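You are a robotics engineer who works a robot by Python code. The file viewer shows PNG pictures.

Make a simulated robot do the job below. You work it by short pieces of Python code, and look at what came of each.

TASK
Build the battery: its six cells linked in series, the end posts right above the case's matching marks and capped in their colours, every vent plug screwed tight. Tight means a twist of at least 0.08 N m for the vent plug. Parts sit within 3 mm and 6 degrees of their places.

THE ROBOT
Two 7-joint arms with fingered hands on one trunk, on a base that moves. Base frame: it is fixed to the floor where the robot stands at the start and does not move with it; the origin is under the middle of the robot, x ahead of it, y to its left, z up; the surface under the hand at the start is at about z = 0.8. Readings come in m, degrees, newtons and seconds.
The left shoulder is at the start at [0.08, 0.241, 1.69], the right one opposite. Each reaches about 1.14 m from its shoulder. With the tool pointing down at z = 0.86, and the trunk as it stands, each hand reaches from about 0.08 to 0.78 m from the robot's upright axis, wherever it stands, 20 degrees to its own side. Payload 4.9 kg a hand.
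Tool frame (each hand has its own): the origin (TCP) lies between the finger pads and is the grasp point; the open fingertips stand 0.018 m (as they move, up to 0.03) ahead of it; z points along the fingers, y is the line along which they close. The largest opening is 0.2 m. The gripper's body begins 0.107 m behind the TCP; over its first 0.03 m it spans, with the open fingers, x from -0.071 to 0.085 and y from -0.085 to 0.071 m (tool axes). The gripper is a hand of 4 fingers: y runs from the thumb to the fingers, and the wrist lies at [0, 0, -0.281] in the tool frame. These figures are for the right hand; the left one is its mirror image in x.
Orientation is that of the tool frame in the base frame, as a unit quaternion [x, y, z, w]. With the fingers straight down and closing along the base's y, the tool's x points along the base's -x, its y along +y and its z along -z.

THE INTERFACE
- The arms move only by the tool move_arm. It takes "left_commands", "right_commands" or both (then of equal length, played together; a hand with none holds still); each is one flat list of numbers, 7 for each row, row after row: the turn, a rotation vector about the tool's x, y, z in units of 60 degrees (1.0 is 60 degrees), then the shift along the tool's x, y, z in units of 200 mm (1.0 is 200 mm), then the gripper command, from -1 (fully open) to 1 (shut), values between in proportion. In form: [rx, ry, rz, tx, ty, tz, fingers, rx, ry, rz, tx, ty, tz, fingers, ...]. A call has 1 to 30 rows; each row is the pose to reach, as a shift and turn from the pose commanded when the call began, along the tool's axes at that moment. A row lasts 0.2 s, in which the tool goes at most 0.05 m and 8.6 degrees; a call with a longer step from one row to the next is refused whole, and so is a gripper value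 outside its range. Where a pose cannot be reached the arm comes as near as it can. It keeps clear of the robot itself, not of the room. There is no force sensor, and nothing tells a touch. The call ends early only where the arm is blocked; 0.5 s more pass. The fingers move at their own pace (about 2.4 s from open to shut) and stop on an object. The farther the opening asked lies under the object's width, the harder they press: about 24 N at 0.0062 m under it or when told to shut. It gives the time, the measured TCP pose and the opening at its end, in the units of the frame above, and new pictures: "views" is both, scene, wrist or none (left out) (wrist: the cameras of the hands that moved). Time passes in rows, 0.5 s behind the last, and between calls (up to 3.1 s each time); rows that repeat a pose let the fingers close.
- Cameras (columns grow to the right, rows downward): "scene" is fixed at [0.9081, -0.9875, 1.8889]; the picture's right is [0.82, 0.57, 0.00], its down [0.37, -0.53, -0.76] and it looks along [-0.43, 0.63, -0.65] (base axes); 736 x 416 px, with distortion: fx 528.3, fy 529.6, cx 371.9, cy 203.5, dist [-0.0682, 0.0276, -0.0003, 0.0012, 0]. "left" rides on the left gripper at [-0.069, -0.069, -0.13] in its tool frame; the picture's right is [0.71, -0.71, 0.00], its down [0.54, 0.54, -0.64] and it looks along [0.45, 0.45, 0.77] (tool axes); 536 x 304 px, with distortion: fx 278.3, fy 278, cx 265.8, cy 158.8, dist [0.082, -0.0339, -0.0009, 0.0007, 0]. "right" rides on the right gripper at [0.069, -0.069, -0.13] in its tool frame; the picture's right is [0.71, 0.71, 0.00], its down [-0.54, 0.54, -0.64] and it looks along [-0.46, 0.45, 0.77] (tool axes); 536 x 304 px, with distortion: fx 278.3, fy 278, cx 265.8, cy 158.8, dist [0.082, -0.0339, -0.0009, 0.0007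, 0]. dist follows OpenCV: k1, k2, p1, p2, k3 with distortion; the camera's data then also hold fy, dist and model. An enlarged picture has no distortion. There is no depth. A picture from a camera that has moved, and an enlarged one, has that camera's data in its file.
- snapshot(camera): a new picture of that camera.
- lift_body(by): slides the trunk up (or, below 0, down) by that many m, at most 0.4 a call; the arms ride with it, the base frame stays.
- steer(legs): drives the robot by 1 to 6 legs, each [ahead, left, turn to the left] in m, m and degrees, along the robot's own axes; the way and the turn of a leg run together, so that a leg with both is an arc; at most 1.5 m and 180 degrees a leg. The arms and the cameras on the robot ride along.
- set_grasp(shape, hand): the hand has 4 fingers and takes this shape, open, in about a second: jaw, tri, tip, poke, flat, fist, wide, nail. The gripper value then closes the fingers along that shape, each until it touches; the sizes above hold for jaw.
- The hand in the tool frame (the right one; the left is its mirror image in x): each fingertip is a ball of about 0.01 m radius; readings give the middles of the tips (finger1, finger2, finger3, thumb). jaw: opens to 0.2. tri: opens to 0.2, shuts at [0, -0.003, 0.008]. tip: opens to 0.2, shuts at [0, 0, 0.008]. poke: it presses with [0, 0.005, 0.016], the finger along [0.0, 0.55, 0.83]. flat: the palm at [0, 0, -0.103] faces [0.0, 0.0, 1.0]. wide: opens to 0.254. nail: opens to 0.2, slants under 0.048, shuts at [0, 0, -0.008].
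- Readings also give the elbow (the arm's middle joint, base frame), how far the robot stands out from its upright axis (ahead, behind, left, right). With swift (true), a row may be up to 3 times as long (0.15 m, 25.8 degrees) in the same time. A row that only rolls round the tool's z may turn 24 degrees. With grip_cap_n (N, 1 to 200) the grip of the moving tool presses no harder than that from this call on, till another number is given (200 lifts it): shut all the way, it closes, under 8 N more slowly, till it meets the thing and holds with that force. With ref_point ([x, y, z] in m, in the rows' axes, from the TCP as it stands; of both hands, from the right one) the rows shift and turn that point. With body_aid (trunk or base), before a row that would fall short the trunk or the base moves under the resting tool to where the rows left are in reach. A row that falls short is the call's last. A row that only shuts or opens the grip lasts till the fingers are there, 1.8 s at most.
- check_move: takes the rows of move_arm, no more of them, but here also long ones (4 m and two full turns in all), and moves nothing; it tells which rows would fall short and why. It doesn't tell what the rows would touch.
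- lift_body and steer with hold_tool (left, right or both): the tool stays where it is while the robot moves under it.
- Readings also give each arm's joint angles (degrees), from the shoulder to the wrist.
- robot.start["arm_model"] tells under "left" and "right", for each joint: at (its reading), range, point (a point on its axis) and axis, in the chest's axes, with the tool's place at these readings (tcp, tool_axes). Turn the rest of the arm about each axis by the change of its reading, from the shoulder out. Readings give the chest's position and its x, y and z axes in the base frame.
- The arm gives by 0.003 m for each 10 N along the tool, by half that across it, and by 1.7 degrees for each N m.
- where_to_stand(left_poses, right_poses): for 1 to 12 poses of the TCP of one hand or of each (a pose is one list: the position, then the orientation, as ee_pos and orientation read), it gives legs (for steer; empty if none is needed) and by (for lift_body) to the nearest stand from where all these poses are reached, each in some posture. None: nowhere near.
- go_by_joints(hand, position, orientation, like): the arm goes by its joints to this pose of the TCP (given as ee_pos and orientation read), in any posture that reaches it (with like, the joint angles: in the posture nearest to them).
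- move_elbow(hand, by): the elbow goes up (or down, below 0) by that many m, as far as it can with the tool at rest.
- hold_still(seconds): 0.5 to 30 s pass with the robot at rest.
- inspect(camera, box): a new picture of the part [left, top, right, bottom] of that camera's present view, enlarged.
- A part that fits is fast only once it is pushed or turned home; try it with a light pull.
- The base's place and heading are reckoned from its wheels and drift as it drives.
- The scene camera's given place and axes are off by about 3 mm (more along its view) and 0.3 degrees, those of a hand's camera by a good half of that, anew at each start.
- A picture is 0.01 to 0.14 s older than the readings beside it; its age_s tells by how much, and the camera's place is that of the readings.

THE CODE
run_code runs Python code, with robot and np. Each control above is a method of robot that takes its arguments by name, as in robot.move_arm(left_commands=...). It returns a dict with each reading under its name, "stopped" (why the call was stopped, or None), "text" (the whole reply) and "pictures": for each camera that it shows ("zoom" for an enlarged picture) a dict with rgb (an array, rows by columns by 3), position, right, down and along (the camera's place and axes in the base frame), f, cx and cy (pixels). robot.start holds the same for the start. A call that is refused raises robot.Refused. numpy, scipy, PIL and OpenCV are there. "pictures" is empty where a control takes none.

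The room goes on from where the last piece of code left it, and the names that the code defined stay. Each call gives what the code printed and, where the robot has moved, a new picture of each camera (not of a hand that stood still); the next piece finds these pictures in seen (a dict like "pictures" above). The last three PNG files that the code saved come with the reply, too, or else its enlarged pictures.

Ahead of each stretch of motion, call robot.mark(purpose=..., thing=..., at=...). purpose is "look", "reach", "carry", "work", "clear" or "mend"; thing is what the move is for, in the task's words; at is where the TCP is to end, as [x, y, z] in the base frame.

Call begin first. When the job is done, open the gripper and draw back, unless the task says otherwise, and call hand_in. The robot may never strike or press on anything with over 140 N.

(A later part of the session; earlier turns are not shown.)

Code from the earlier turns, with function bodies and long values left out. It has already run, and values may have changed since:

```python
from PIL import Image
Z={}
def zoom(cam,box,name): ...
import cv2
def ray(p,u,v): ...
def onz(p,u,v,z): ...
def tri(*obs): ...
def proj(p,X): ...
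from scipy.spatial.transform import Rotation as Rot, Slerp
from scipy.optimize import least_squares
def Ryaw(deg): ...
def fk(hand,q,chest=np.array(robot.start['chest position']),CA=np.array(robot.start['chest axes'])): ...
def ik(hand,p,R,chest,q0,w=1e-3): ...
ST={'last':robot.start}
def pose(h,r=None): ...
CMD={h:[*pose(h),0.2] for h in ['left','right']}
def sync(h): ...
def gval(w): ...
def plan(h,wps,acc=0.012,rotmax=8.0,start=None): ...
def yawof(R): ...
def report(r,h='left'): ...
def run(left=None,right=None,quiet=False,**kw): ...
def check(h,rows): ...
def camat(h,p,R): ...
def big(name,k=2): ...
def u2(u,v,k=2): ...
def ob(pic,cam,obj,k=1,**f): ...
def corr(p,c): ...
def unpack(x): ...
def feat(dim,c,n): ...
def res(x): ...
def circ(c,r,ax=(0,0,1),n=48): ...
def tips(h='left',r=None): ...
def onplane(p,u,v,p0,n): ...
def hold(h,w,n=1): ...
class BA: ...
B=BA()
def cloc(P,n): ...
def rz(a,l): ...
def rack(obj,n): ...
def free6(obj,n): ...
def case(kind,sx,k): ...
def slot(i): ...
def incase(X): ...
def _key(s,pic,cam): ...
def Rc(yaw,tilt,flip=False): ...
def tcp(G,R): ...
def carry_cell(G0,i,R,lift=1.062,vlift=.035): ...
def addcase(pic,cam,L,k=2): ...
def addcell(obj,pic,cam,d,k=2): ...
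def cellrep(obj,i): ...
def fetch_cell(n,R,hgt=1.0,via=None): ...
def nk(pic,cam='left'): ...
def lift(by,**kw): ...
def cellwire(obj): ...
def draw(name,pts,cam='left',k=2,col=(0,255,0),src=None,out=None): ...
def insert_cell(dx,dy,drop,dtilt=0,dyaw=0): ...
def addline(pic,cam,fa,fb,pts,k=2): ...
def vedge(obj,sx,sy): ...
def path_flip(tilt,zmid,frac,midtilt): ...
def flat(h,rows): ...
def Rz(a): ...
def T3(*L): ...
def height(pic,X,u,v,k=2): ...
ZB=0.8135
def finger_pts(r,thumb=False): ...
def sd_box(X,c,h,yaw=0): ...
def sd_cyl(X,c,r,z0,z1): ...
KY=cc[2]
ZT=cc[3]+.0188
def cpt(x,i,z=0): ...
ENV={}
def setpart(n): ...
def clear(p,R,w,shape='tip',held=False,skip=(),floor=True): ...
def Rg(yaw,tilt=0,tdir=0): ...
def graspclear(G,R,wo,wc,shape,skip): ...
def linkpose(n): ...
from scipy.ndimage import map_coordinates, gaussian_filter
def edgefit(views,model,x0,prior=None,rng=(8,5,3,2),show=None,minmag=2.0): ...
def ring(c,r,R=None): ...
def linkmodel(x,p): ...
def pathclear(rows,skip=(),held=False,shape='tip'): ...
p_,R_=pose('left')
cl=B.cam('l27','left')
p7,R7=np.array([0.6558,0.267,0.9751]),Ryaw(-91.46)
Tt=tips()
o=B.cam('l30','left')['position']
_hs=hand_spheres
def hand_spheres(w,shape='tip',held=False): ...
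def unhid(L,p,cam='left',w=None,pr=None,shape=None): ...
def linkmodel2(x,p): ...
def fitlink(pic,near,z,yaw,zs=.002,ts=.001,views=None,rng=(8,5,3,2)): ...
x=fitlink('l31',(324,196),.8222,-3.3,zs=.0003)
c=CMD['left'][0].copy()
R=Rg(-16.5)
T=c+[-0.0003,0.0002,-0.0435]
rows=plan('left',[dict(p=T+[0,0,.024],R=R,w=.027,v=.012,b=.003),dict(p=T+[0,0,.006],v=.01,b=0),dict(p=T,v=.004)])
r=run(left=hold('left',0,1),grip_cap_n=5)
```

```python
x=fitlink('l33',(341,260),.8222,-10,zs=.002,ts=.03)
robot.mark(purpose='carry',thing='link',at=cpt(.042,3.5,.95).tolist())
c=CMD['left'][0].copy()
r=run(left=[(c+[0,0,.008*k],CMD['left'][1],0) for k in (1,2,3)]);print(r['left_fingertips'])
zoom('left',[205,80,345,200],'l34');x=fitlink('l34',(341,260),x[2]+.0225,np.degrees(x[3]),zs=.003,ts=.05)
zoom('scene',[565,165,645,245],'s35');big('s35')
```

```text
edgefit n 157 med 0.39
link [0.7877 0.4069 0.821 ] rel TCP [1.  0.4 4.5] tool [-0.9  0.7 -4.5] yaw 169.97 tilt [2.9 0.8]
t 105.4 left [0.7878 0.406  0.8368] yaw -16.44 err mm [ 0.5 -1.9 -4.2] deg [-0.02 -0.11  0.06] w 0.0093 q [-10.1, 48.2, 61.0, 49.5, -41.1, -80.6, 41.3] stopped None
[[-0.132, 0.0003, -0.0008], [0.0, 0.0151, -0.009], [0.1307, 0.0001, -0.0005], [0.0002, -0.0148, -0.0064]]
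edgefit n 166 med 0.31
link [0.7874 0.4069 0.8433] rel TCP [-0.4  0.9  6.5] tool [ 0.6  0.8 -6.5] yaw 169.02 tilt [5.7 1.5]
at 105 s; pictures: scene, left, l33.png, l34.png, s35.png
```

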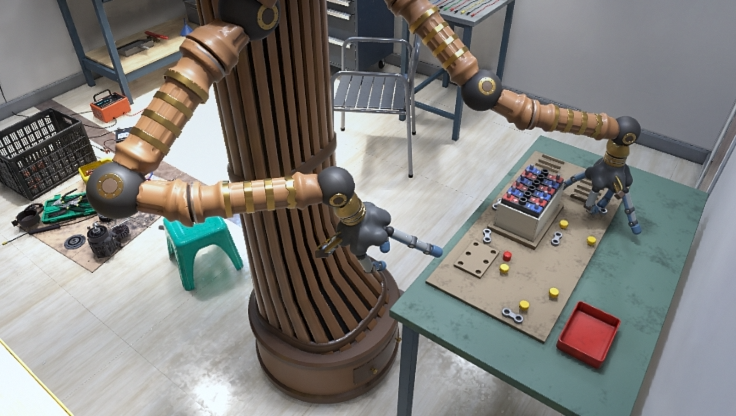

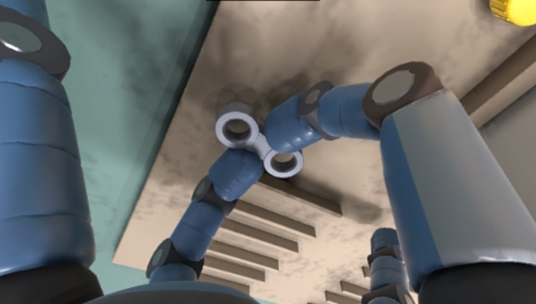

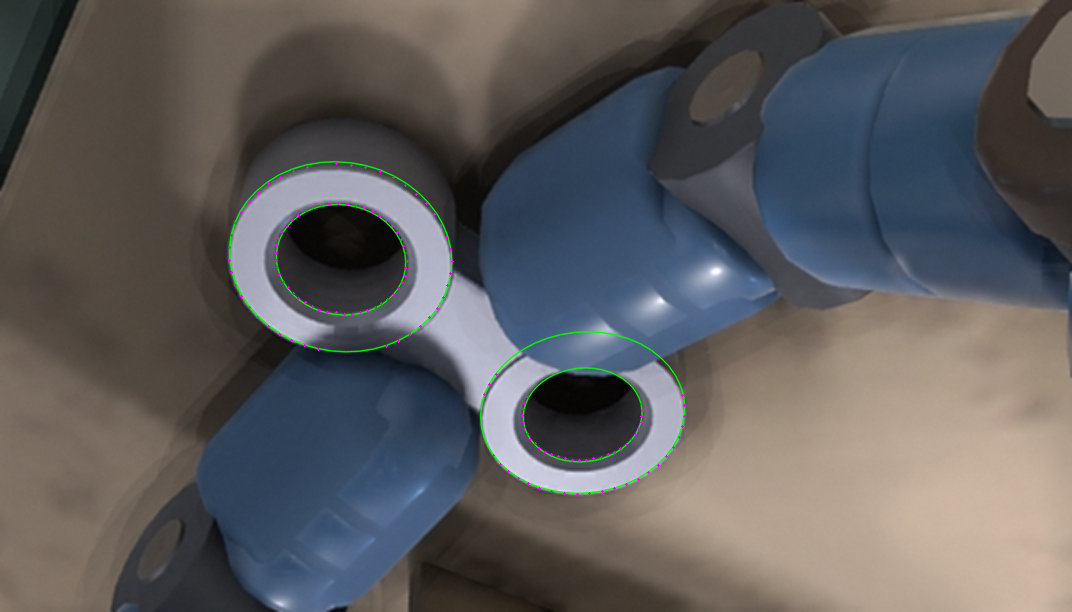

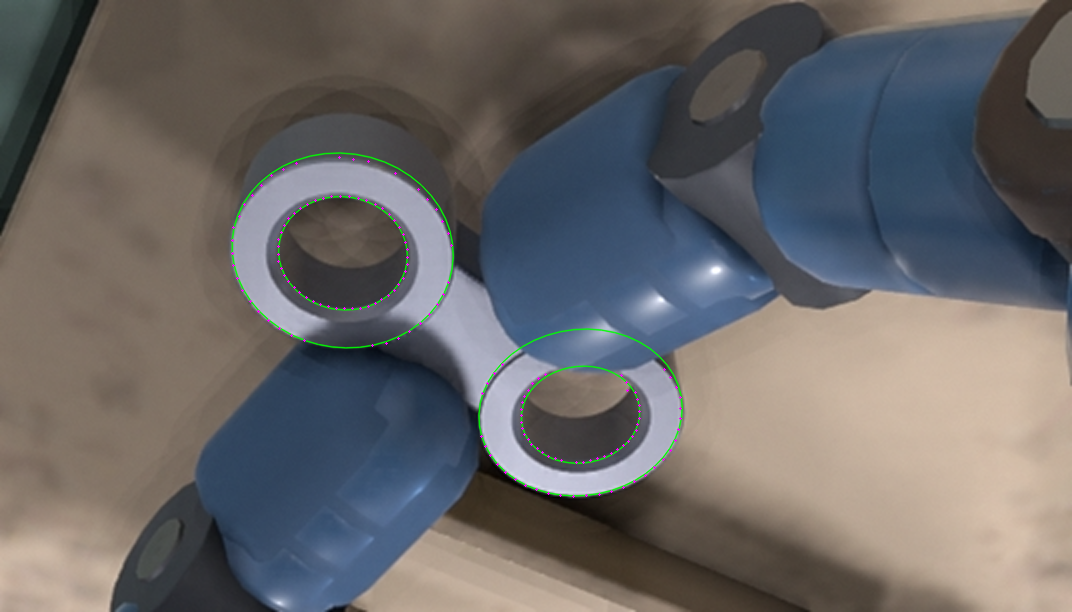

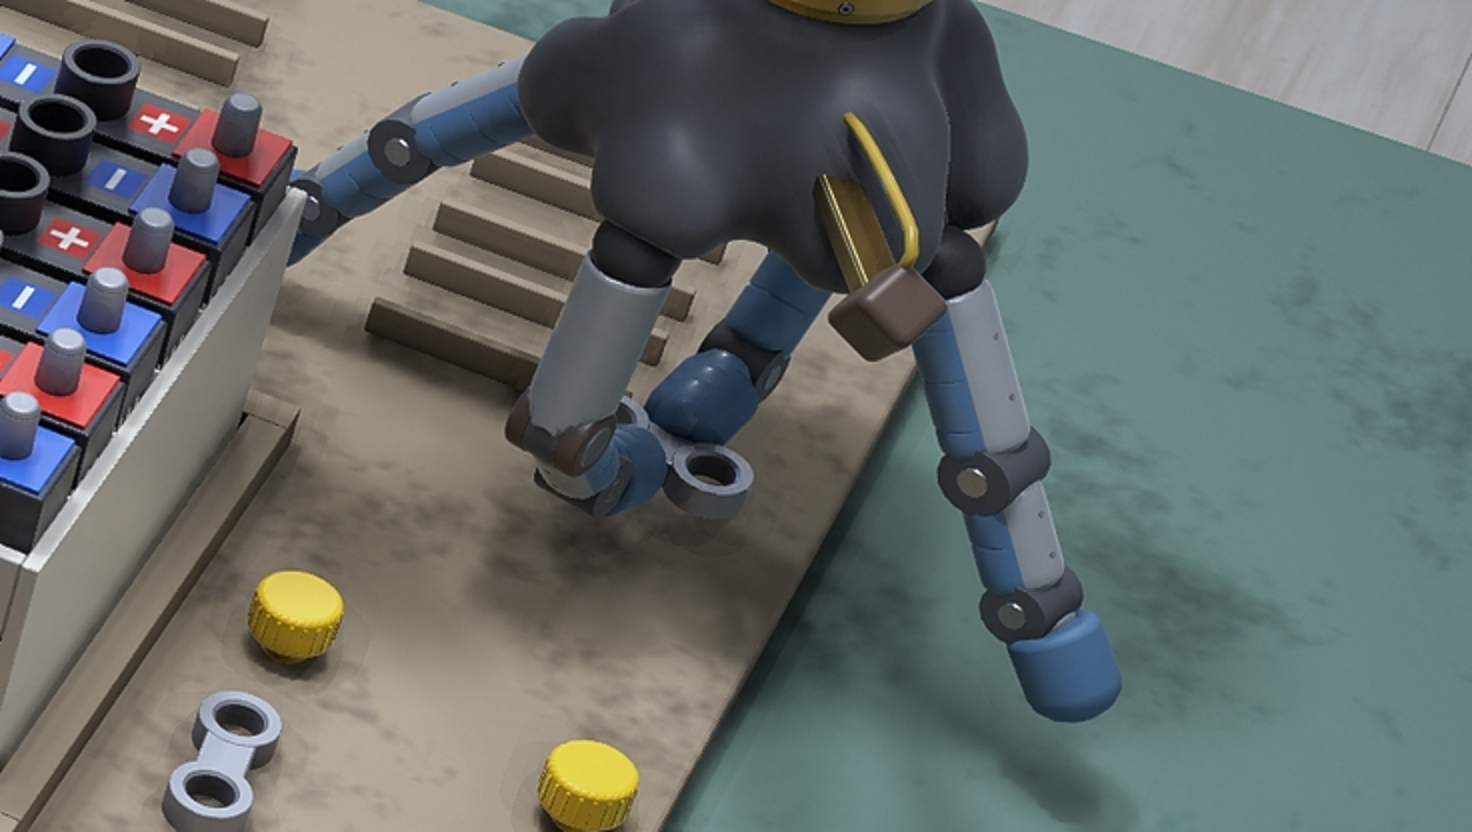

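```python
pg=(np.array([0.7867,0.4066,0.8163]),Ryaw(-16.44))
def lm(x,p):
    R=Rot.from_rotvec([0,0,x[3]]);out=[]
    for s in (-1,1):
        for r in x[4:6]:
            L=ring(x[:3]+R.apply([s*.0331/2,0,0]),r,R);out.append((L,unhid(L,p,w=.027,pr=pg)))
    return out
c_=B.cam('l32','left');a=onz(c_,*u2(324,270),.8222);b=onz(c_,*u2(588,404),.8222)
x0=np.r_[(a+b)/2,np.arctan2(*(b-a)[1::-1]),.0113,.0078]
x=edgefit([('l32','left')],lm,x0,(x0,np.array([1,1,.003,1,.001,.001])),rng=(4,3,2,2));print(x,np.degrees(x[3]),pg[1].inv().apply(x[:3]-pg[0]))
RO,RI=x[4:6]
zoom('left',[205,80,345,200],'l35')
d=np.abs(Z['l35']['rgb'].astype(int)-Z['l34']['rgb'].astype(int)).sum(2);Image.fromarray(np.clip(d*3,0,255).astype(np.uint8)).save('d.png')
```

```text
edgefit n 194 med 0.24
[0.7889 0.4058 0.8232 3.0703 0.0112 0.0077] 175.91375718317 [-0.0023 -0.0002 -0.0069]
at 105 s; pictures: l32.png, l35.png, d.png
```

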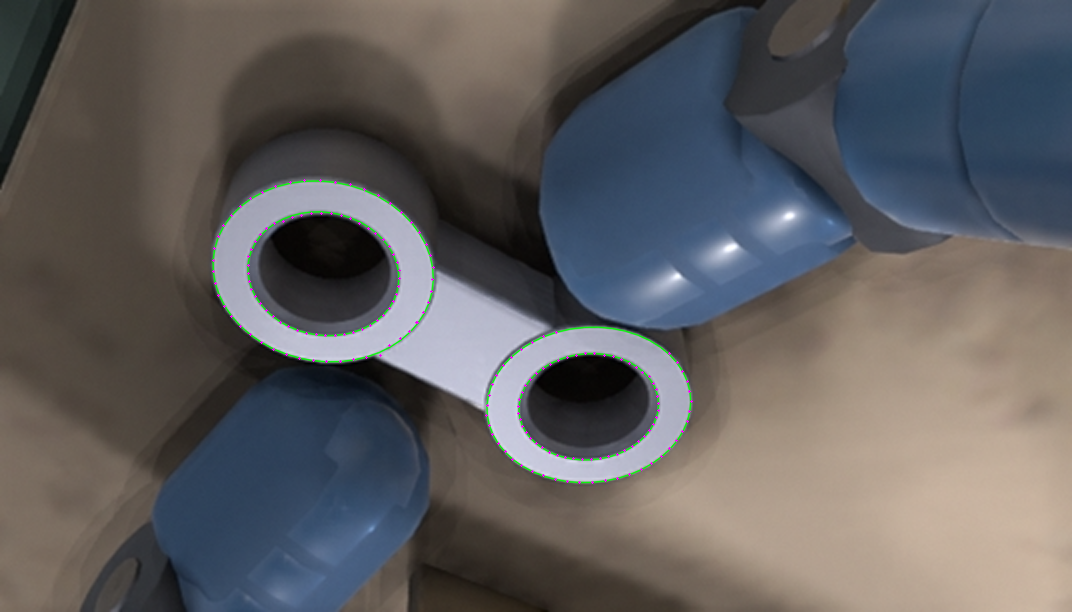

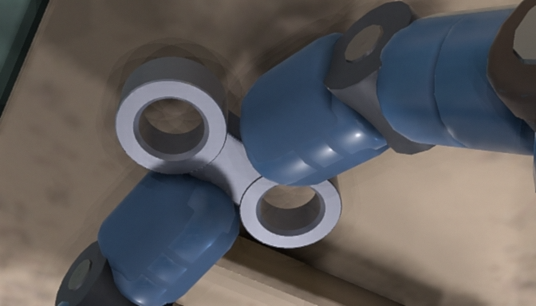

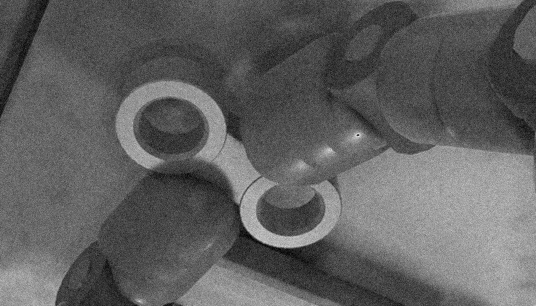

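```python
def linkmodel2(x,p):
    R=Rot.from_rotvec([x[4],x[5],0])*Rot.from_rotvec([0,0,x[3]]);out=[];cam='scene' if p[0]=='s' else 'left'
    for s in (-1,1):
        for r in (RO,RI):
            L=ring(x[:3]+R.apply([s*.0331/2,0,0]),r,R);out.append((L,unhid(L,p,cam)))
    return out
x=fitlink('l35',(343,253),.8435,-11,zs=.003,ts=.05,rng=(4,3,2,2))
r=robot.hold_still(seconds=2);ST['last']=r;report(r);print(r['left_fingertips'])
zoom('left',[205,80,345,200],'l36');x=fitlink('l36',(343,253),.8435,-11,zs=.003,ts=.05,rng=(4,3,2,2))
```

```text
edgefit n 176 med 0.16
link [0.7879 0.4058 0.8458] rel TCP [ 0.1 -0.2  9. ] tool [-0.2 -0.2 -9. ] yaw 168.18 tilt [2.  0.4]
t 107.4 left [0.7877 0.4059 0.8368] yaw -16.44 err mm [ 0.4 -2.  -4.2] deg [-0.02 -0.11  0.06] w 0.0092 q [-10.1, 48.2, 61.0, 49.4, -41.1, -80.6, 41.3] stopped None
[[-0.1215, -0.0006, 0.0032], [0.0, 0.0151, -0.009], [0.121, -0.0003, 0.004], [0.0005, -0.0146, -0.008]]
edgefit n 175 med 0.18
link [0.788  0.4057 0.846 ] rel TCP [ 0.3 -0.2  9.2] tool [-0.4 -0.1 -9.2] yaw 168.12 tilt [1.1 0.5]
at 107 s; pictures: scene, l35.png, l36.png
```

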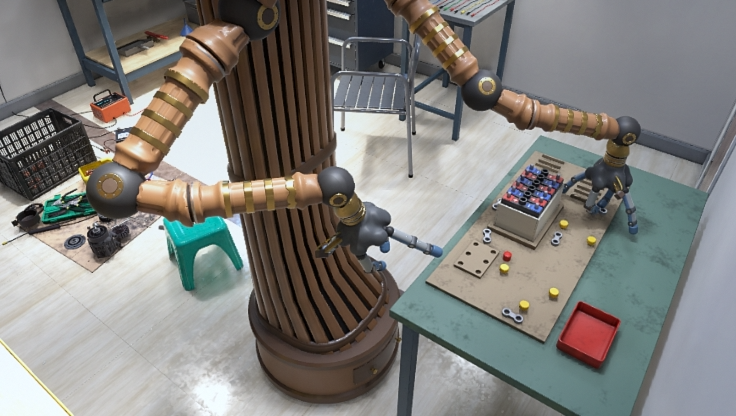

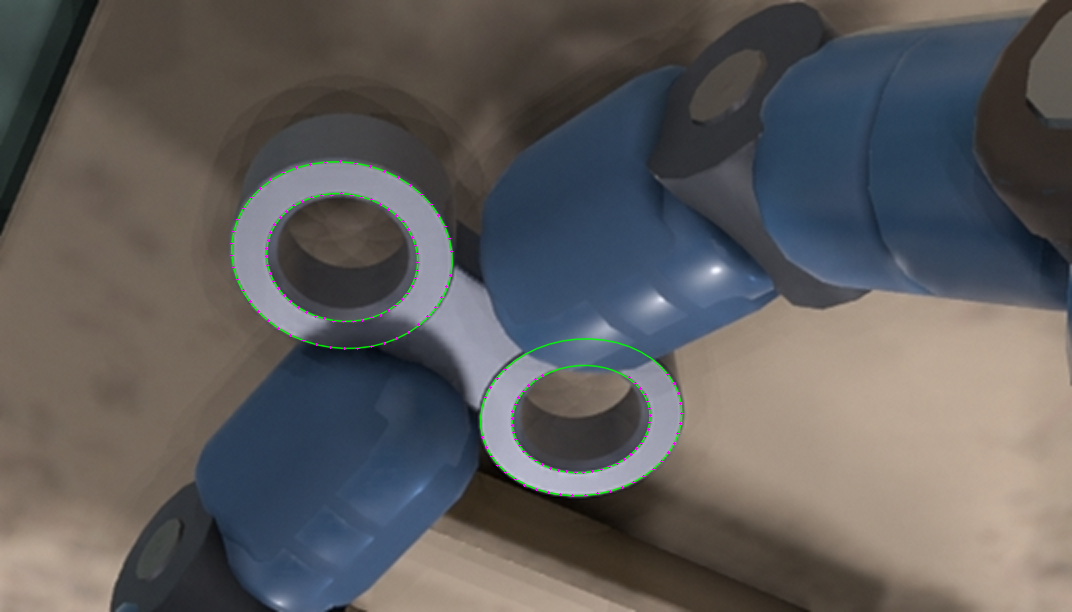

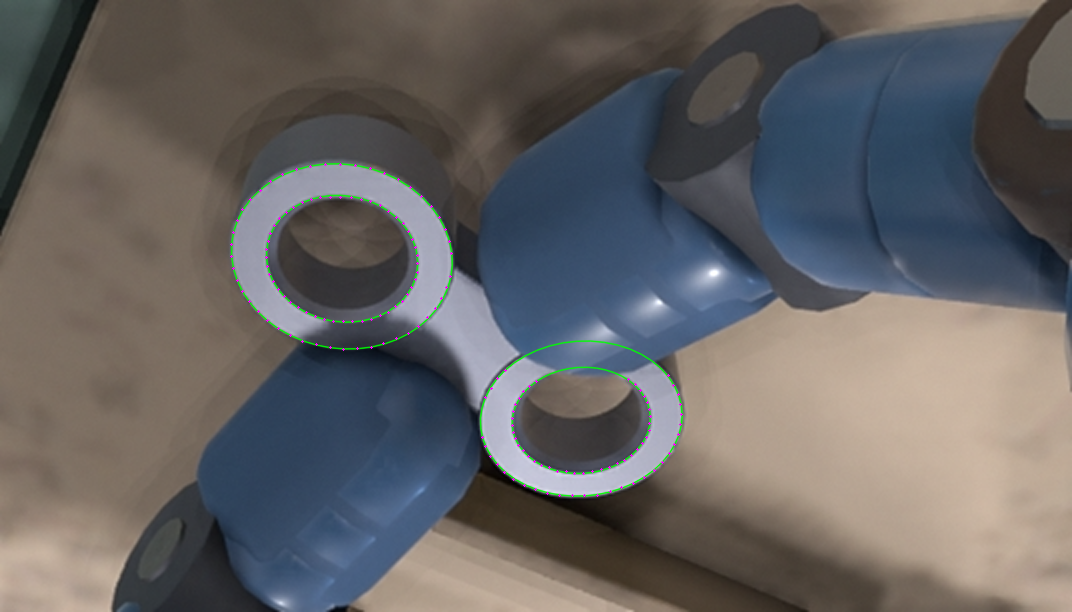

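```python
ENV.pop('k4')
RL=Ryaw(-90+np.degrees(KY)-4.6);c=CMD['left'][0].copy();H=cpt(.0413,3.5,0.9545)+[0,.0025,0.002]
rows=plan('left',[dict(p=c+[0,0,.11],R=Rg(-25),v=.03,b=.04),dict(p=H+[.035,.03,.04],R=RL,v=.03,b=.02),dict(p=H+[0,0,.03],v=.02,b=.012),dict(p=H,v=.012)],acc=.008)
def pathclear(rows,skip=(),held=False,shape='tip'): return min(clear(p,R_,max(w,.012),shape,held,skip) for p,R_,w in rows)
_hs2=hand_spheres
def hand_spheres(w,shape='tip',held=False):
    S,t=_hs2(w,shape,held)
    if shape=='nail' and held:
        S2,t2=_hs(w,'tip',True);m=np.array([x[:2] in('f1','f3') for x in t]);S=S.copy();S[m]=S2[m]
    return S,t
print(len(rows),pathclear(rows,held=True,shape='nail'));check('left',rows)
r=run(left=rows);print(r['left_fingertips'],r['left_elbow'])
zoom('left',[195,70,345,200],'l37');big('l37')
zoom('left',[110,0,470,200],'l38');big('l38')
zoom('scene',[515,160,575,205],'s36');big('s36')
```

```text
19 (0.0114, 'post1+1', 'f1s2')
every row is in reach
left fingertips at the last pose, as now bent (base frame): [[0.643, 0.149, 0.949], [0.67, 0.268, 0.962], [0.667, 0.389, 0.95], [0.64, 0.271, 0.961]]
t 111.7 left [0.6537 0.2693 0.9544] yaw -95.75 err mm [-1.5 -1.2 -2.1] deg [0.25 0.07 0.12] w 0.0092 q [-36.7, 27.0, 53.1, 97.6, -23.2, -112.7, -28.4] stopped None
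[[-0.1215, -0.0006, 0.0032], [-0.0002, 0.014, -0.0085], [0.121, -0.0003, 0.004], [0.0005, -0.0146, -0.008]] [0.2798, 0.1319, 1.1122]
at 112 s; pictures: scene, left, l37.png, l38.png, s36.png
```

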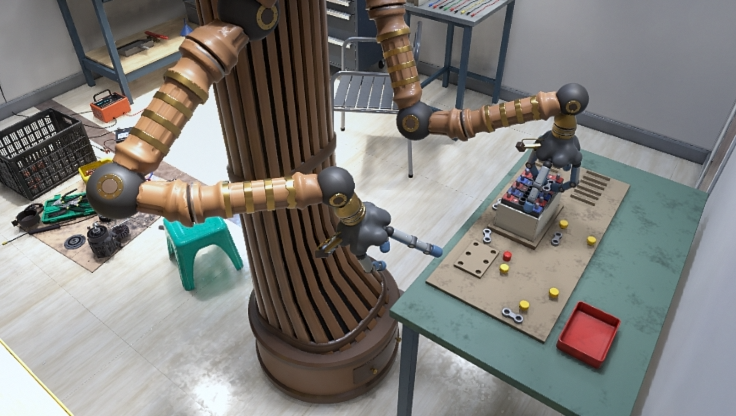

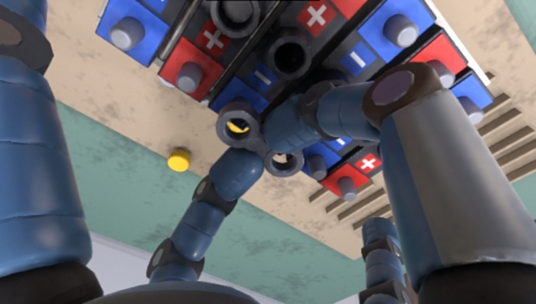

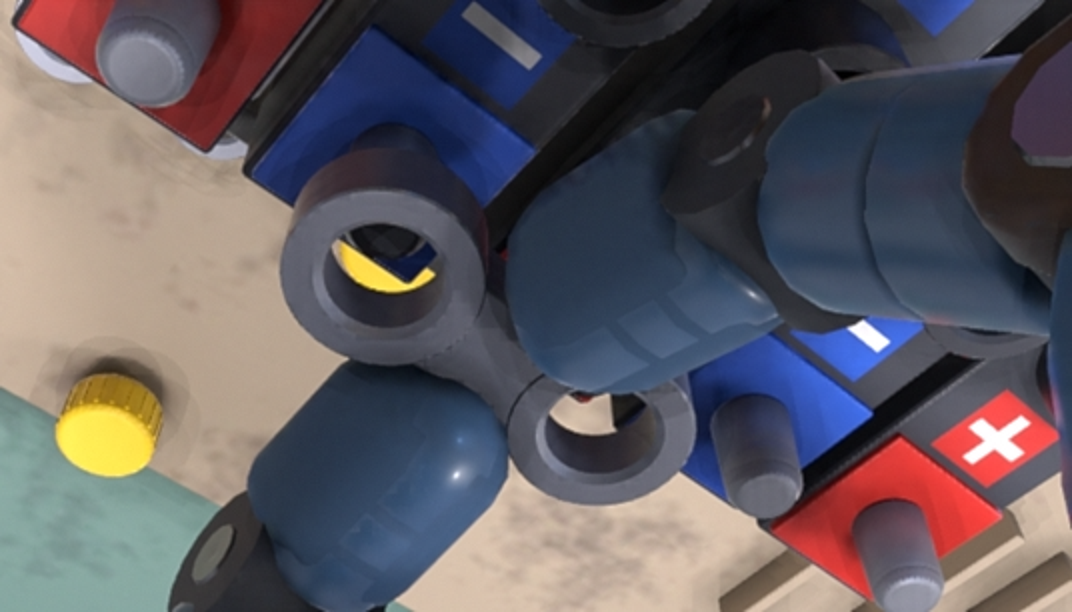

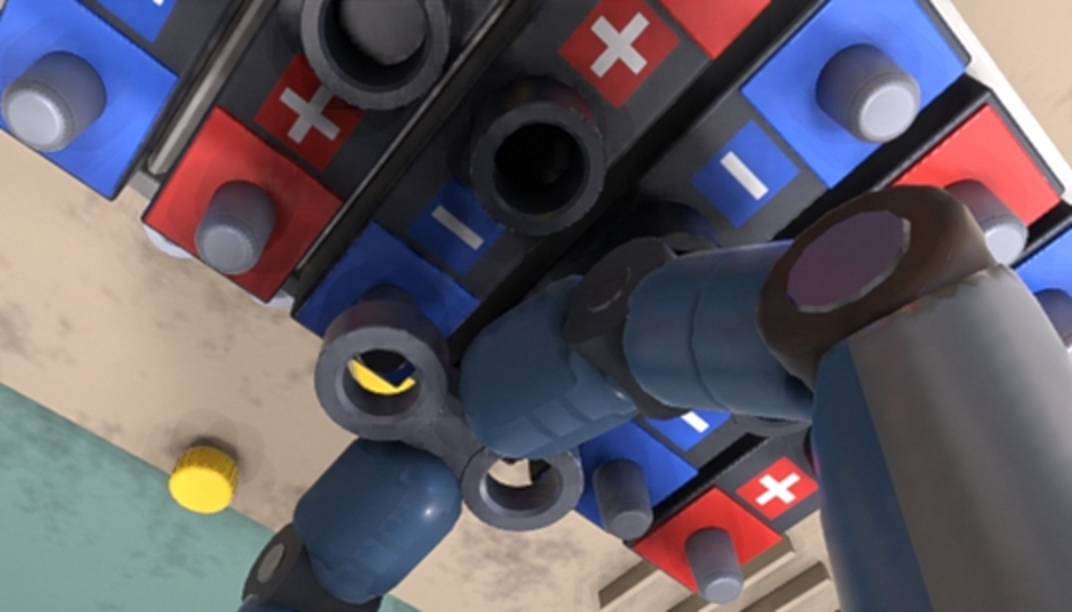

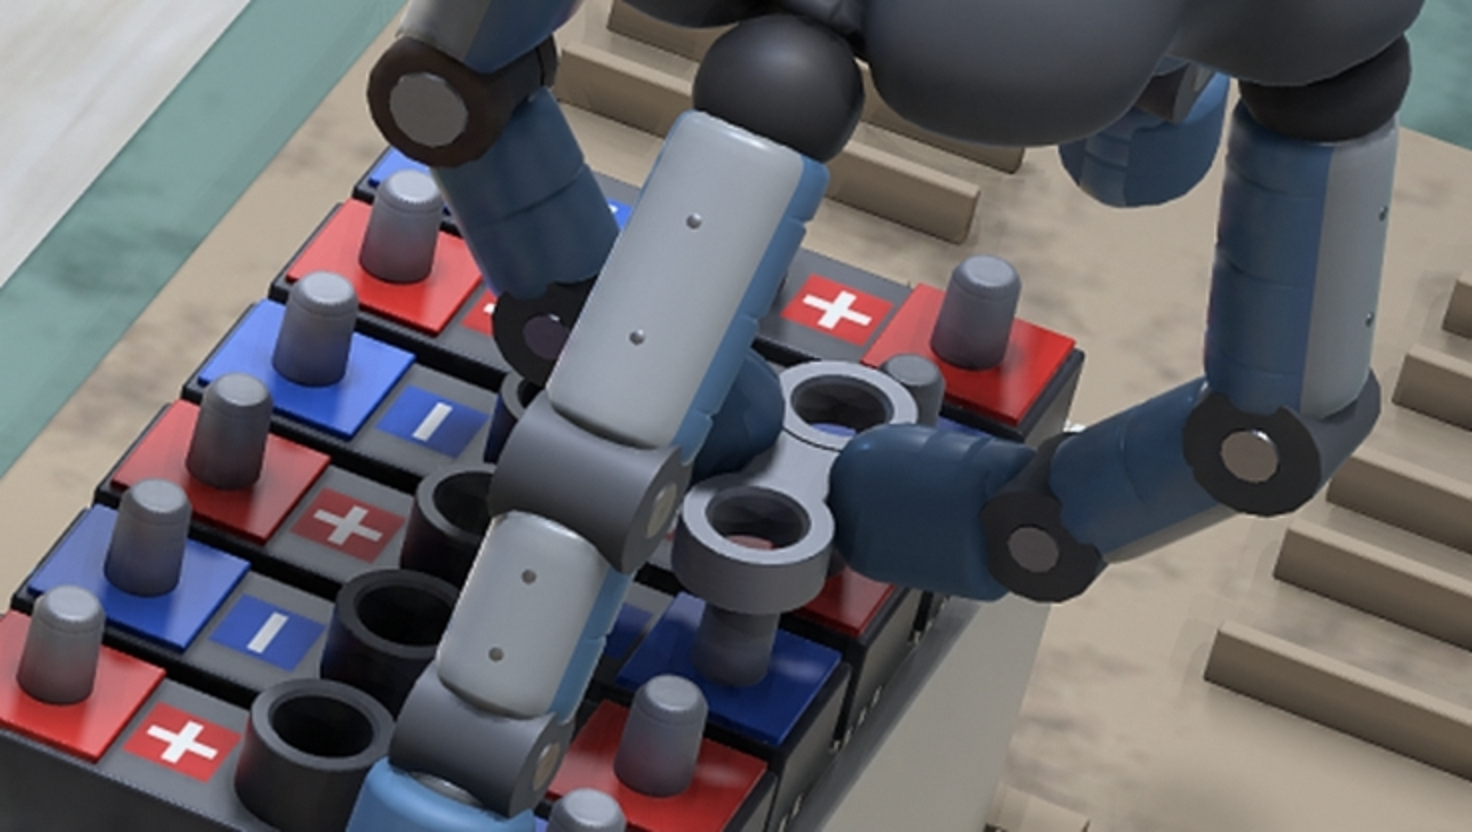

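```python
B.par('C1',[*cpt(0,1)[:2],ZT,0,0,3.12],[1,1,1,.01,.003,1])
addcell('C1','s28','scene',dict(red=(516,444),blue=(808,558),neck=(659,510),plus=(581,523),minus=(720,577)))
B.extra.append(lambda P:(P['C1'][2]-P['case'][3]-0.0188)/0.0003);B.solve(free=['C1']);cellrep('C1',1)
CP={i:np.r_[B.P['C%d'%i][:2],((B.P['C%d'%i][5]+np.pi/2)%np.pi)-np.pi/2] for i in range(1,7)}
def cellpt(i,x,y=0,z=0,cp=None):
    cp=CP[i] if cp is None else cp;return np.array([cp[0],cp[1],ZT])+rz(cp[2],[x,y,z])
PAD=dict(a=.0125,b=.0125,h=.001,x=.042,s=.0075,sx=.0205)
def occl(L,p,cam):
    o=B.cam(p,cam)['position'];D=o-L;D/=np.linalg.norm(D,axis=1)[:,None];ok=np.ones(len(L),bool)
    for t in np.arange(.002,.05,.002):
        X=L+D*t
        for n,f in ENV.items():
            if n.startswith(('neck','post','on_')): ok&=f(X)>(.0008 if t>.003 else -.0005)
    return ok
def padlines(CPx,pad):
    out=[];t=np.linspace(-.8,.8,9)
    for i in range(1,7):
        for sx in (-1,1):
            for cx,a,b,h in ((pad['x'],pad['a'],pad['b'],pad['h']),(pad['sx'],pad['s'],pad['s'],.0002)):
                for e in (-1,1):
                    out.append(np.array([cellpt(i,sx*cx+e*a,b*u,h,CPx[i]) for u in t]));out.append(np.array([cellpt(i,sx*cx+a*u,e*b,h,CPx[i]) for u in t]))
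    return out
def locate(pics,cells=False,dims=False,extra_hide=None,rng=(10,6,3,2),show=True):
    """refine the hand camera's pose (and the cells' places) on the pads' edges"""
    cams=['scene' if p[0]=='s' else 'left' for p in pics];lp=[p for p in pics if p[0]!='s'];key=B.key(Z[lp[0]],'left') if lp else None
    IM={p:gaussian_filter(Z[p]['rgb'].astype(float),(0.8,0.8,0)) for p in pics}
    x=np.r_[B.P[key] if key else np.zeros(6),np.zeros(18),np.zeros(4)];x0=np.zeros(28)
    sg=np.r_[[.001]*3,[.002]*3,([.0008,.0008,.01] if cells else [1e-6]*3)*6,[.001 if dims else 1e-7]*4]
    def un(x):
        pad=dict(PAD);pad['a']+=x[24];pad['b']+=x[25];pad['s']+=x[26];pad['x']+=x[27]
        return {i:CP[i]+x[3+3*i:6+3*i] for i in range(1,7)},pad
    def cam(x,p): return B.cam(p,'scene') if p[0]=='s' else corr(Z[p],B.P['left']+x[:6])
    L0=np.array(padlines(CP,PAD));sh=L0.shape;F0=L0.reshape(-1,3)
    vis={p:(occl(F0,p,c)&unhid(F0,p,c)&(extra_hide(F0,p,c) if extra_hide else True)) for p,c in zip(pics,cams)}
    loc=np.array(padlines({i:np.zeros(3) for i in range(1,7)},PAD))
    def lines(x):
        C_,pad=un(x);l=np.array(padlines({i:np.zeros(3) for i in range(1,7)},pad)) if dims else loc
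        l=l.reshape(6,-1,3);o=np.empty_like(l)
        for i in range(6):
            a=C_[i+1];ca,sa=np.cos(a[2]),np.sin(a[2]);o[i]=np.stack([a[0]+ca*l[i,:,0]-sa*l[i,:,1],a[1]+sa*l[i,:,0]+ca*l[i,:,1],l[i,:,2]],1)
        return o.reshape(-1,3)
    for R_ in rng:
        data=[];F=lines(x)
        for p in pics:
            uv=proj(cam(x,p),F).reshape(sh[0],sh[1],2);t=uv[:,-1]-uv[:,0];t/=np.linalg.norm(t,axis=1)[:,None];n=np.repeat(np.stack([-t[:,1],t[:,0]],1),sh[1],0);uv=uv.reshape(-1,2)
            s=np.arange(-R_,R_+.01,.25);Q=uv[:,None]+s[None,:,None]*n[:,None];im=IM[p];ch=np.abs(im[...,0]-im[...,2])/(im.sum(2)/3+25)
            V=map_coordinates(ch,[Q[...,1],Q[...,0]],order=1,mode='nearest');g=np.abs(np.gradient(V,axis=1))*4;k=(g*np.exp(-(s/(1.5*R_))**2)).argmax(1);mag=g[np.arange(len(k)),k]
            ok=vis[p]&(mag>.06)&(k>0)&(k<len(s)-1)&(uv>3).all(1)&(uv[:,0]<im.shape[1]-4)&(uv[:,1]<im.shape[0]-4);data.append((p,ok,Q[np.arange(len(k)),k],n))
        def f(x):
            F=lines(x);return np.r_[np.concatenate([((proj(cam(x,p),F)-q)*n).sum(1)[ok] for p,ok,q,n in data])*.6,(x-x0)/sg]
        r=least_squares(f,x,loss='cauchy',f_scale=.8,x_scale=sg);x=r.x
    C_,pad=un(x)
    if key: B.P[key]=x[:6]
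    if cells: CP.update(C_)
    if dims: PAD.update(pad)
    print('locate n',len(r.fun)-28,'med',(np.median(np.abs(r.fun[:-28]))/.6).round(2),'cam',(x[:3]*1000).round(1),np.degrees(x[3:6]).round(2))
    if show:
        for (p,ok,q,n),c in zip(data,cams):
            im=draw(p,list(lines(x*np.r_[np.ones(6),np.zeros(22)] if (cells or dims) else x).reshape(sh)) if not dims else padlines(CP,PAD),c)
            for a in q[ok]: cv2.circle(im,tuple(int(round(v)) for v in (a+.5)*2-.5),2,(255,255,0),-1)
            Image.fromarray(im).save(p+'.png')
k=B.key(Z['l38'],'left')
for i,d in {1:dict(blue=(33,118)),2:dict(red=(224,249),plus=(309,113)),3:dict(neck=(537,167),plus=(619,45),minus=(457,228)),4:dict(blue=(889,112),minus=(744,176)),5:dict(blue=(629,521)),6:dict(red=(719,585),plus=(777,488))}.items(): addcell('C%d'%i,'l38','left',d)
B.solve(free=[k]);print(B.P[k])
def hidelink(c3,yaw):
    def h(L,p,cam):
        o=B.cam(p,cam)['position'];D=o-L;D/=np.linalg.norm(D,axis=1)[:,None];ok=np.ones(len(L),bool)
        for t in np.arange(.001,.06,.002):
            for s in (-1,0,1): ok&=sd_cyl(L+D*t,c3+rz(yaw,[s*.0165,0,0]),.012,c3[2]-.01,c3[2])>.0005
        return ok
    return h
p_,R_=pose('left')
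locate(['l38','l37','s36'],cells=True,dims=True,extra_hide=hidelink(p_+[0,0,.008],np.pi/2),rng=(5,3,2,2));print(PAD)
for i in range(1,7): print(i,((incase(cellpt(i,0))-[0,(i-3.5)*.0331,0])*1000).round(2),np.degrees(CP[i][2]-KY).round(2))
```

```text
rms 1.1140339128181298 bad [('s1', 'caseo-11', np.float64(4.4)), ('l18', 'casep11', np.float64(4.1))]
C1 top [-0.3  0.4 18.8] bottom [ -0.2   0.3 -92.7] tilt [-0.07 -0.04] yaw 0.1
rms 1.1171844950565846 bad [('s1', 'caseo-11', np.float64(4.4)), ('l18', 'casep11', np.float64(4.1))]
[-0.0006 -0.0005 -0.0002 -0.001  -0.0001  0.001 ]
locate n 844 med 0.23 cam [-0.7 -0.2 -0.1] [ 0.07 -0.04  0.01]
{'a': np.float64(0.013476090214103877), 'b': np.float64(0.013498414792178807), 'h': 0.001, 'x': np.float64(0.042227394885329936), 's': np.float64(0.007038730014380566), 'sx': 0.0205}
1 [ 0.14  0.44 18.8 ] 0.0
2 [-0.17  0.08 18.8 ] 0.29
3 [-0.87 -0.49 18.8 ] 0.09
4 [-0.66 -0.82 18.8 ] -0.58
5 [-0.28  0.49 18.8 ] 0.37
6 [ 0.05 -0.59 18.8 ] -0.21
at 112 s; pictures: l38.png, l37.png, s36.png
```

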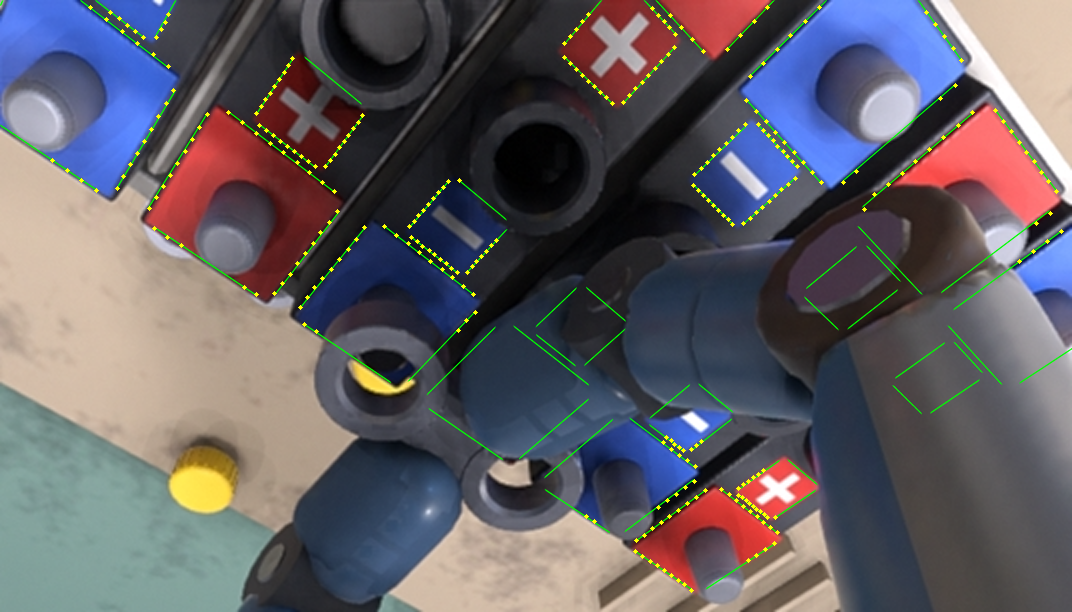

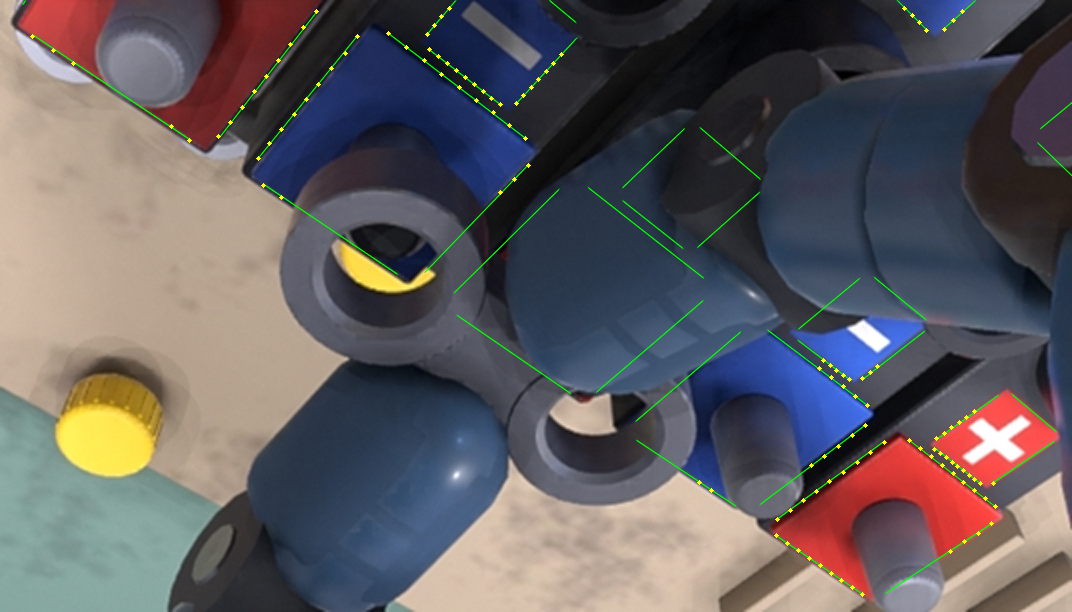

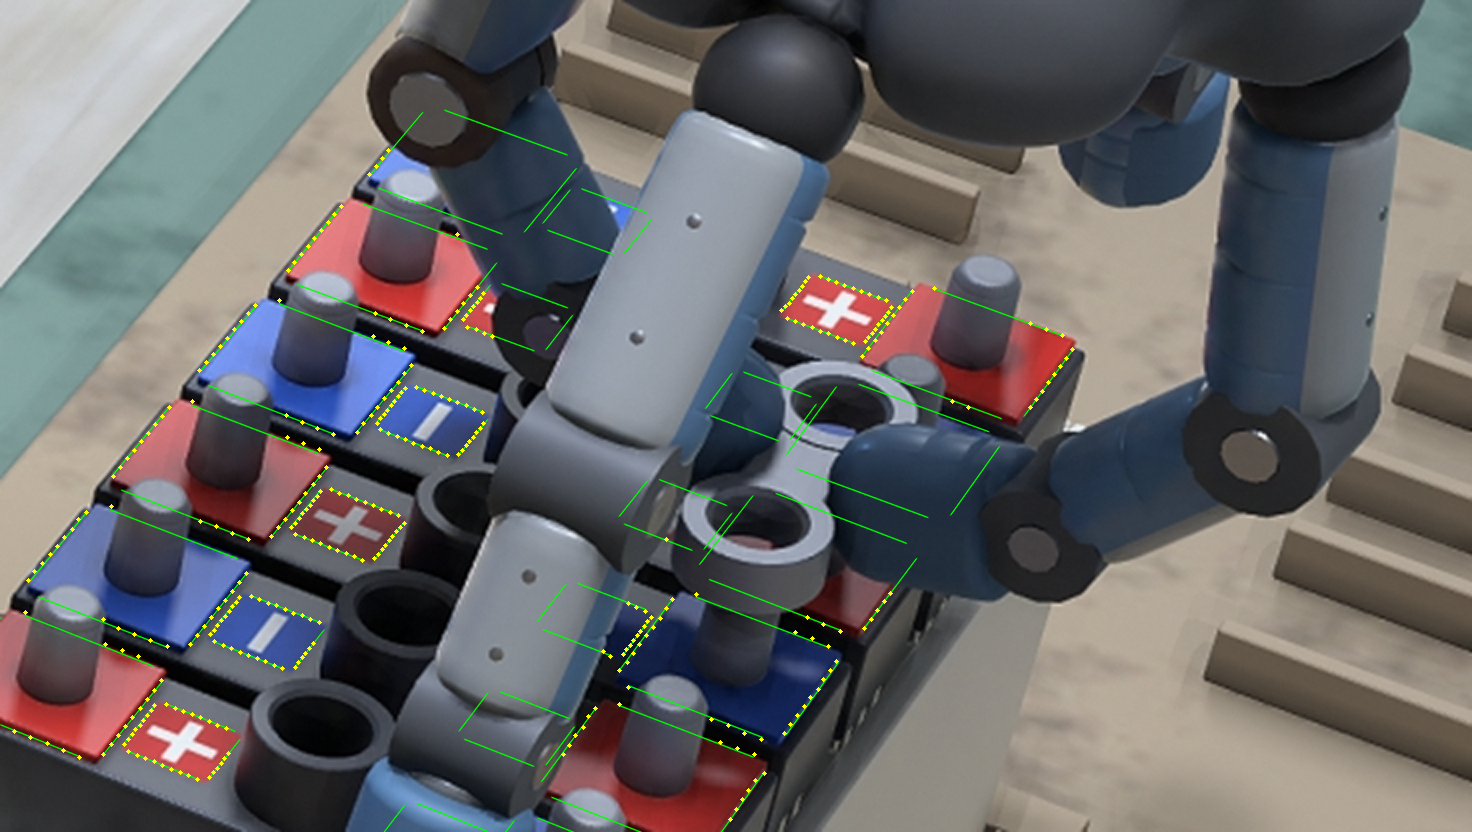

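```python
def fitheld(views,x0,sg=(.003,.003,.003,.1,.05,.05),rng=(6,4,2,2)):
    x0=np.array(x0,float);x=edgefit(views,linkmodel2,x0,(x0,np.array(sg)),rng=rng,minmag=1.5);p,R=pose('left')
    print('link',x[:3],'tool',(R.inv().apply(x[:3]-p)*1000).round(1),'yaw',round(np.degrees(x[3])%180,2),'tilt',np.degrees(x[4:]).round(1));return x
def linkerr(x,i,sx):
    R=Rot.from_rotvec([x[4],x[5],0])*Rot.from_rotvec([0,0,x[3]]);E=[]
    hs=sorted([x[:3]+R.apply([s*.01655,0,-.009]) for s in (-1,1)],key=lambda a:a[1])
    for h,j in zip(hs,(i,i+1)): E.append(h-cellpt(j,sx*.042,0,.017));print(' hole foot - post top',j,(E[-1]*1000).round(2))
    E=np.array(E);dy=-np.degrees(-(E[1,0]-E[0,0])/.0331);print(' move',(-E.mean(0)*1000).round(2),'dyaw',round(dy,2));return -E.mean(0),dy
X1,e1=T3(('l37',384,275,2),('s36',757,518,2));X2,e2=T3(('l37',601,432,2),('s36',842,405,2));print(X1,X2,e1,e2)
x=fitheld([('l37','left'),('s36','scene')],np.r_[(X1+X2)/2,np.arctan2(*(X2-X1)[1::-1]),0,0]);d,dy=linkerr(x,3,1)
```

```text
[0.653  0.2509 0.9611] [0.6543 0.2841 0.9624] [0.00024040650294874326, 0.0002404065029488275] [0.0001602807792027668, 0.00016028077920257007]
edgefit n 310 med 0.25
link [0.6539 0.2675 0.962 ] tool [-1.7  0.4 -7.6] yaw 88.2 tilt [ 1.9 -2.4]
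 hole foot - post top 3 [-0.85  0.22  3.91]
 hole foot - post top 4 [-0.77  1.02  5.06]
 move [ 0.81 -0.62 -4.48] dyaw 0.15
at 112 s; pictures: l37.png, s36.png
```

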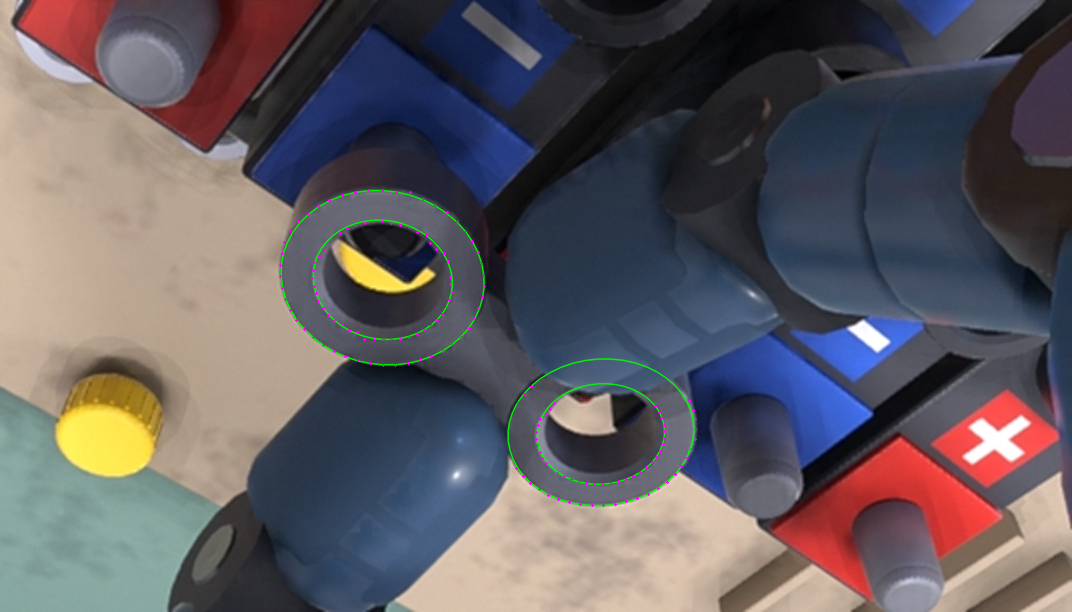

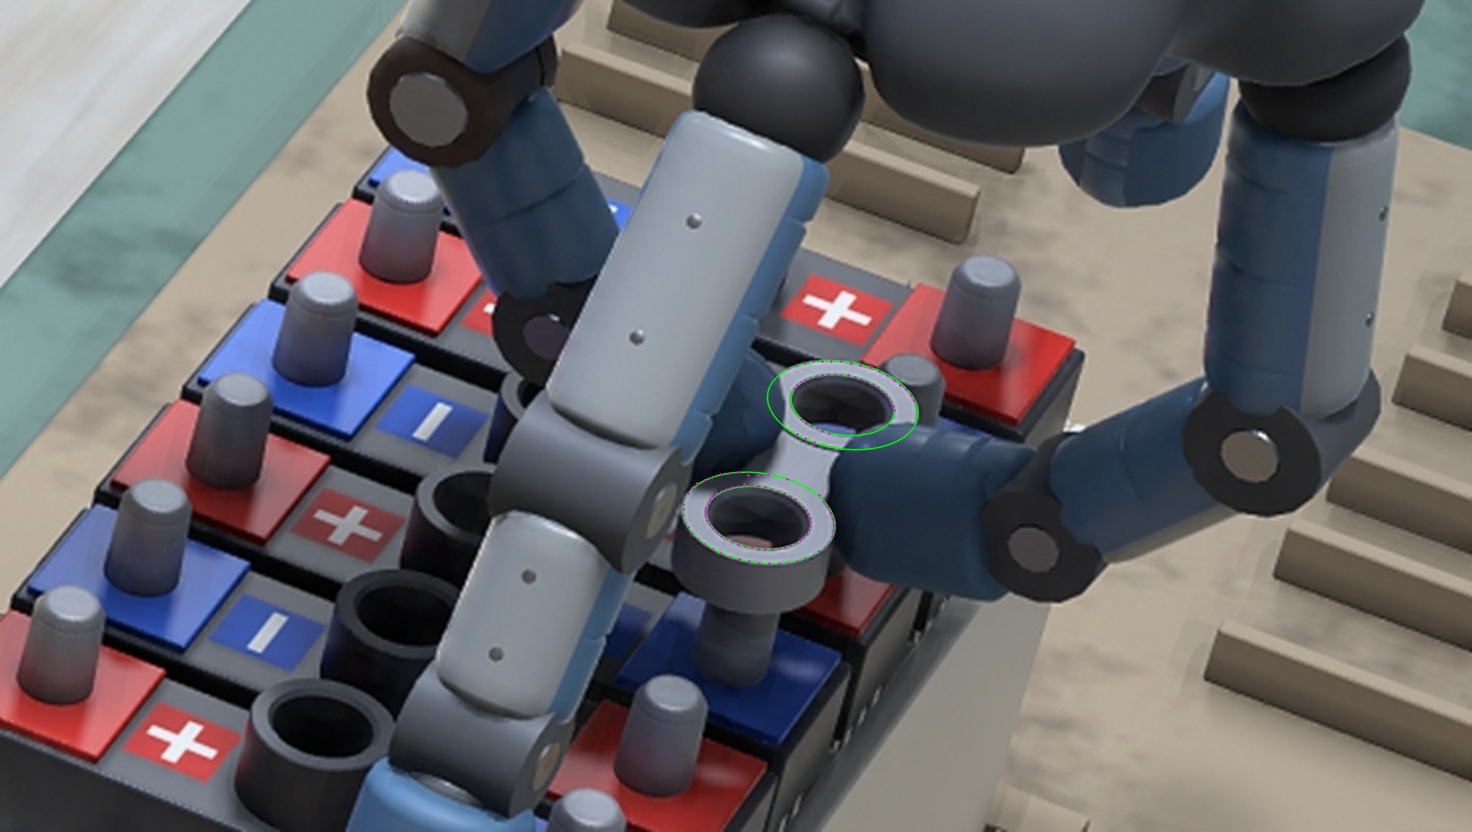

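```python
c=CMD['left'][0].copy();dd=np.r_[d[:2],0]
rows=plan('left',[dict(p=c+dd+[0,0,-.002],v=.003,b=.001),dict(p=c+dd+[0,0,-.0175],v=.005)])
r=run(left=rows);print(r['left_fingertips'])
zoom('left',[195,70,345,200],'l39');zoom('left',[110,0,470,200],'l40');zoom('scene',[515,160,575,205],'s37')
p_,R_=pose('left');locate(['l40','l39'],extra_hide=hidelink(p_+[0,0,.008],np.pi/2),show=False)
x=fitheld([('l39','left'),('s37','scene')],x+np.r_[dd[:2],-.017,0,0,0]);d,dy=linkerr(x,3,1)
```

```text
t 112.8 left [0.6557 0.2678 0.9385] yaw -95.75 err mm [-0.3 -2.1 -0.5] deg [0.26 0.23 0.12] w 0.0094 q [-36.7, 26.4, 53.2, 95.7, -22.5, -110.8, -27.6] stopped None
[[-0.1215, -0.0006, 0.0032], [0.0, 0.0148, -0.0072], [0.121, -0.0003, 0.004], [0.0001, -0.0134, -0.0079]]
locate n 454 med 0.25 cam [ 0.9  0.3 -0.6] [-0.01 -0.   -0.  ]
edgefit n 301 med 0.27
link [0.6549 0.2662 0.9459] tool [-1.6 -0.7 -7.4] yaw 88.5 tilt [ 2.4 -1.4]
 hole foot - post top 3 [  0.09  -1.   -12.32]
 hole foot - post top 4 [  0.01  -0.2  -10.88]
 move [-0.05  0.6  11.6 ] dyaw -0.14
at 113 s; pictures: scene, left, l40.png, l39.png, s37.png
```

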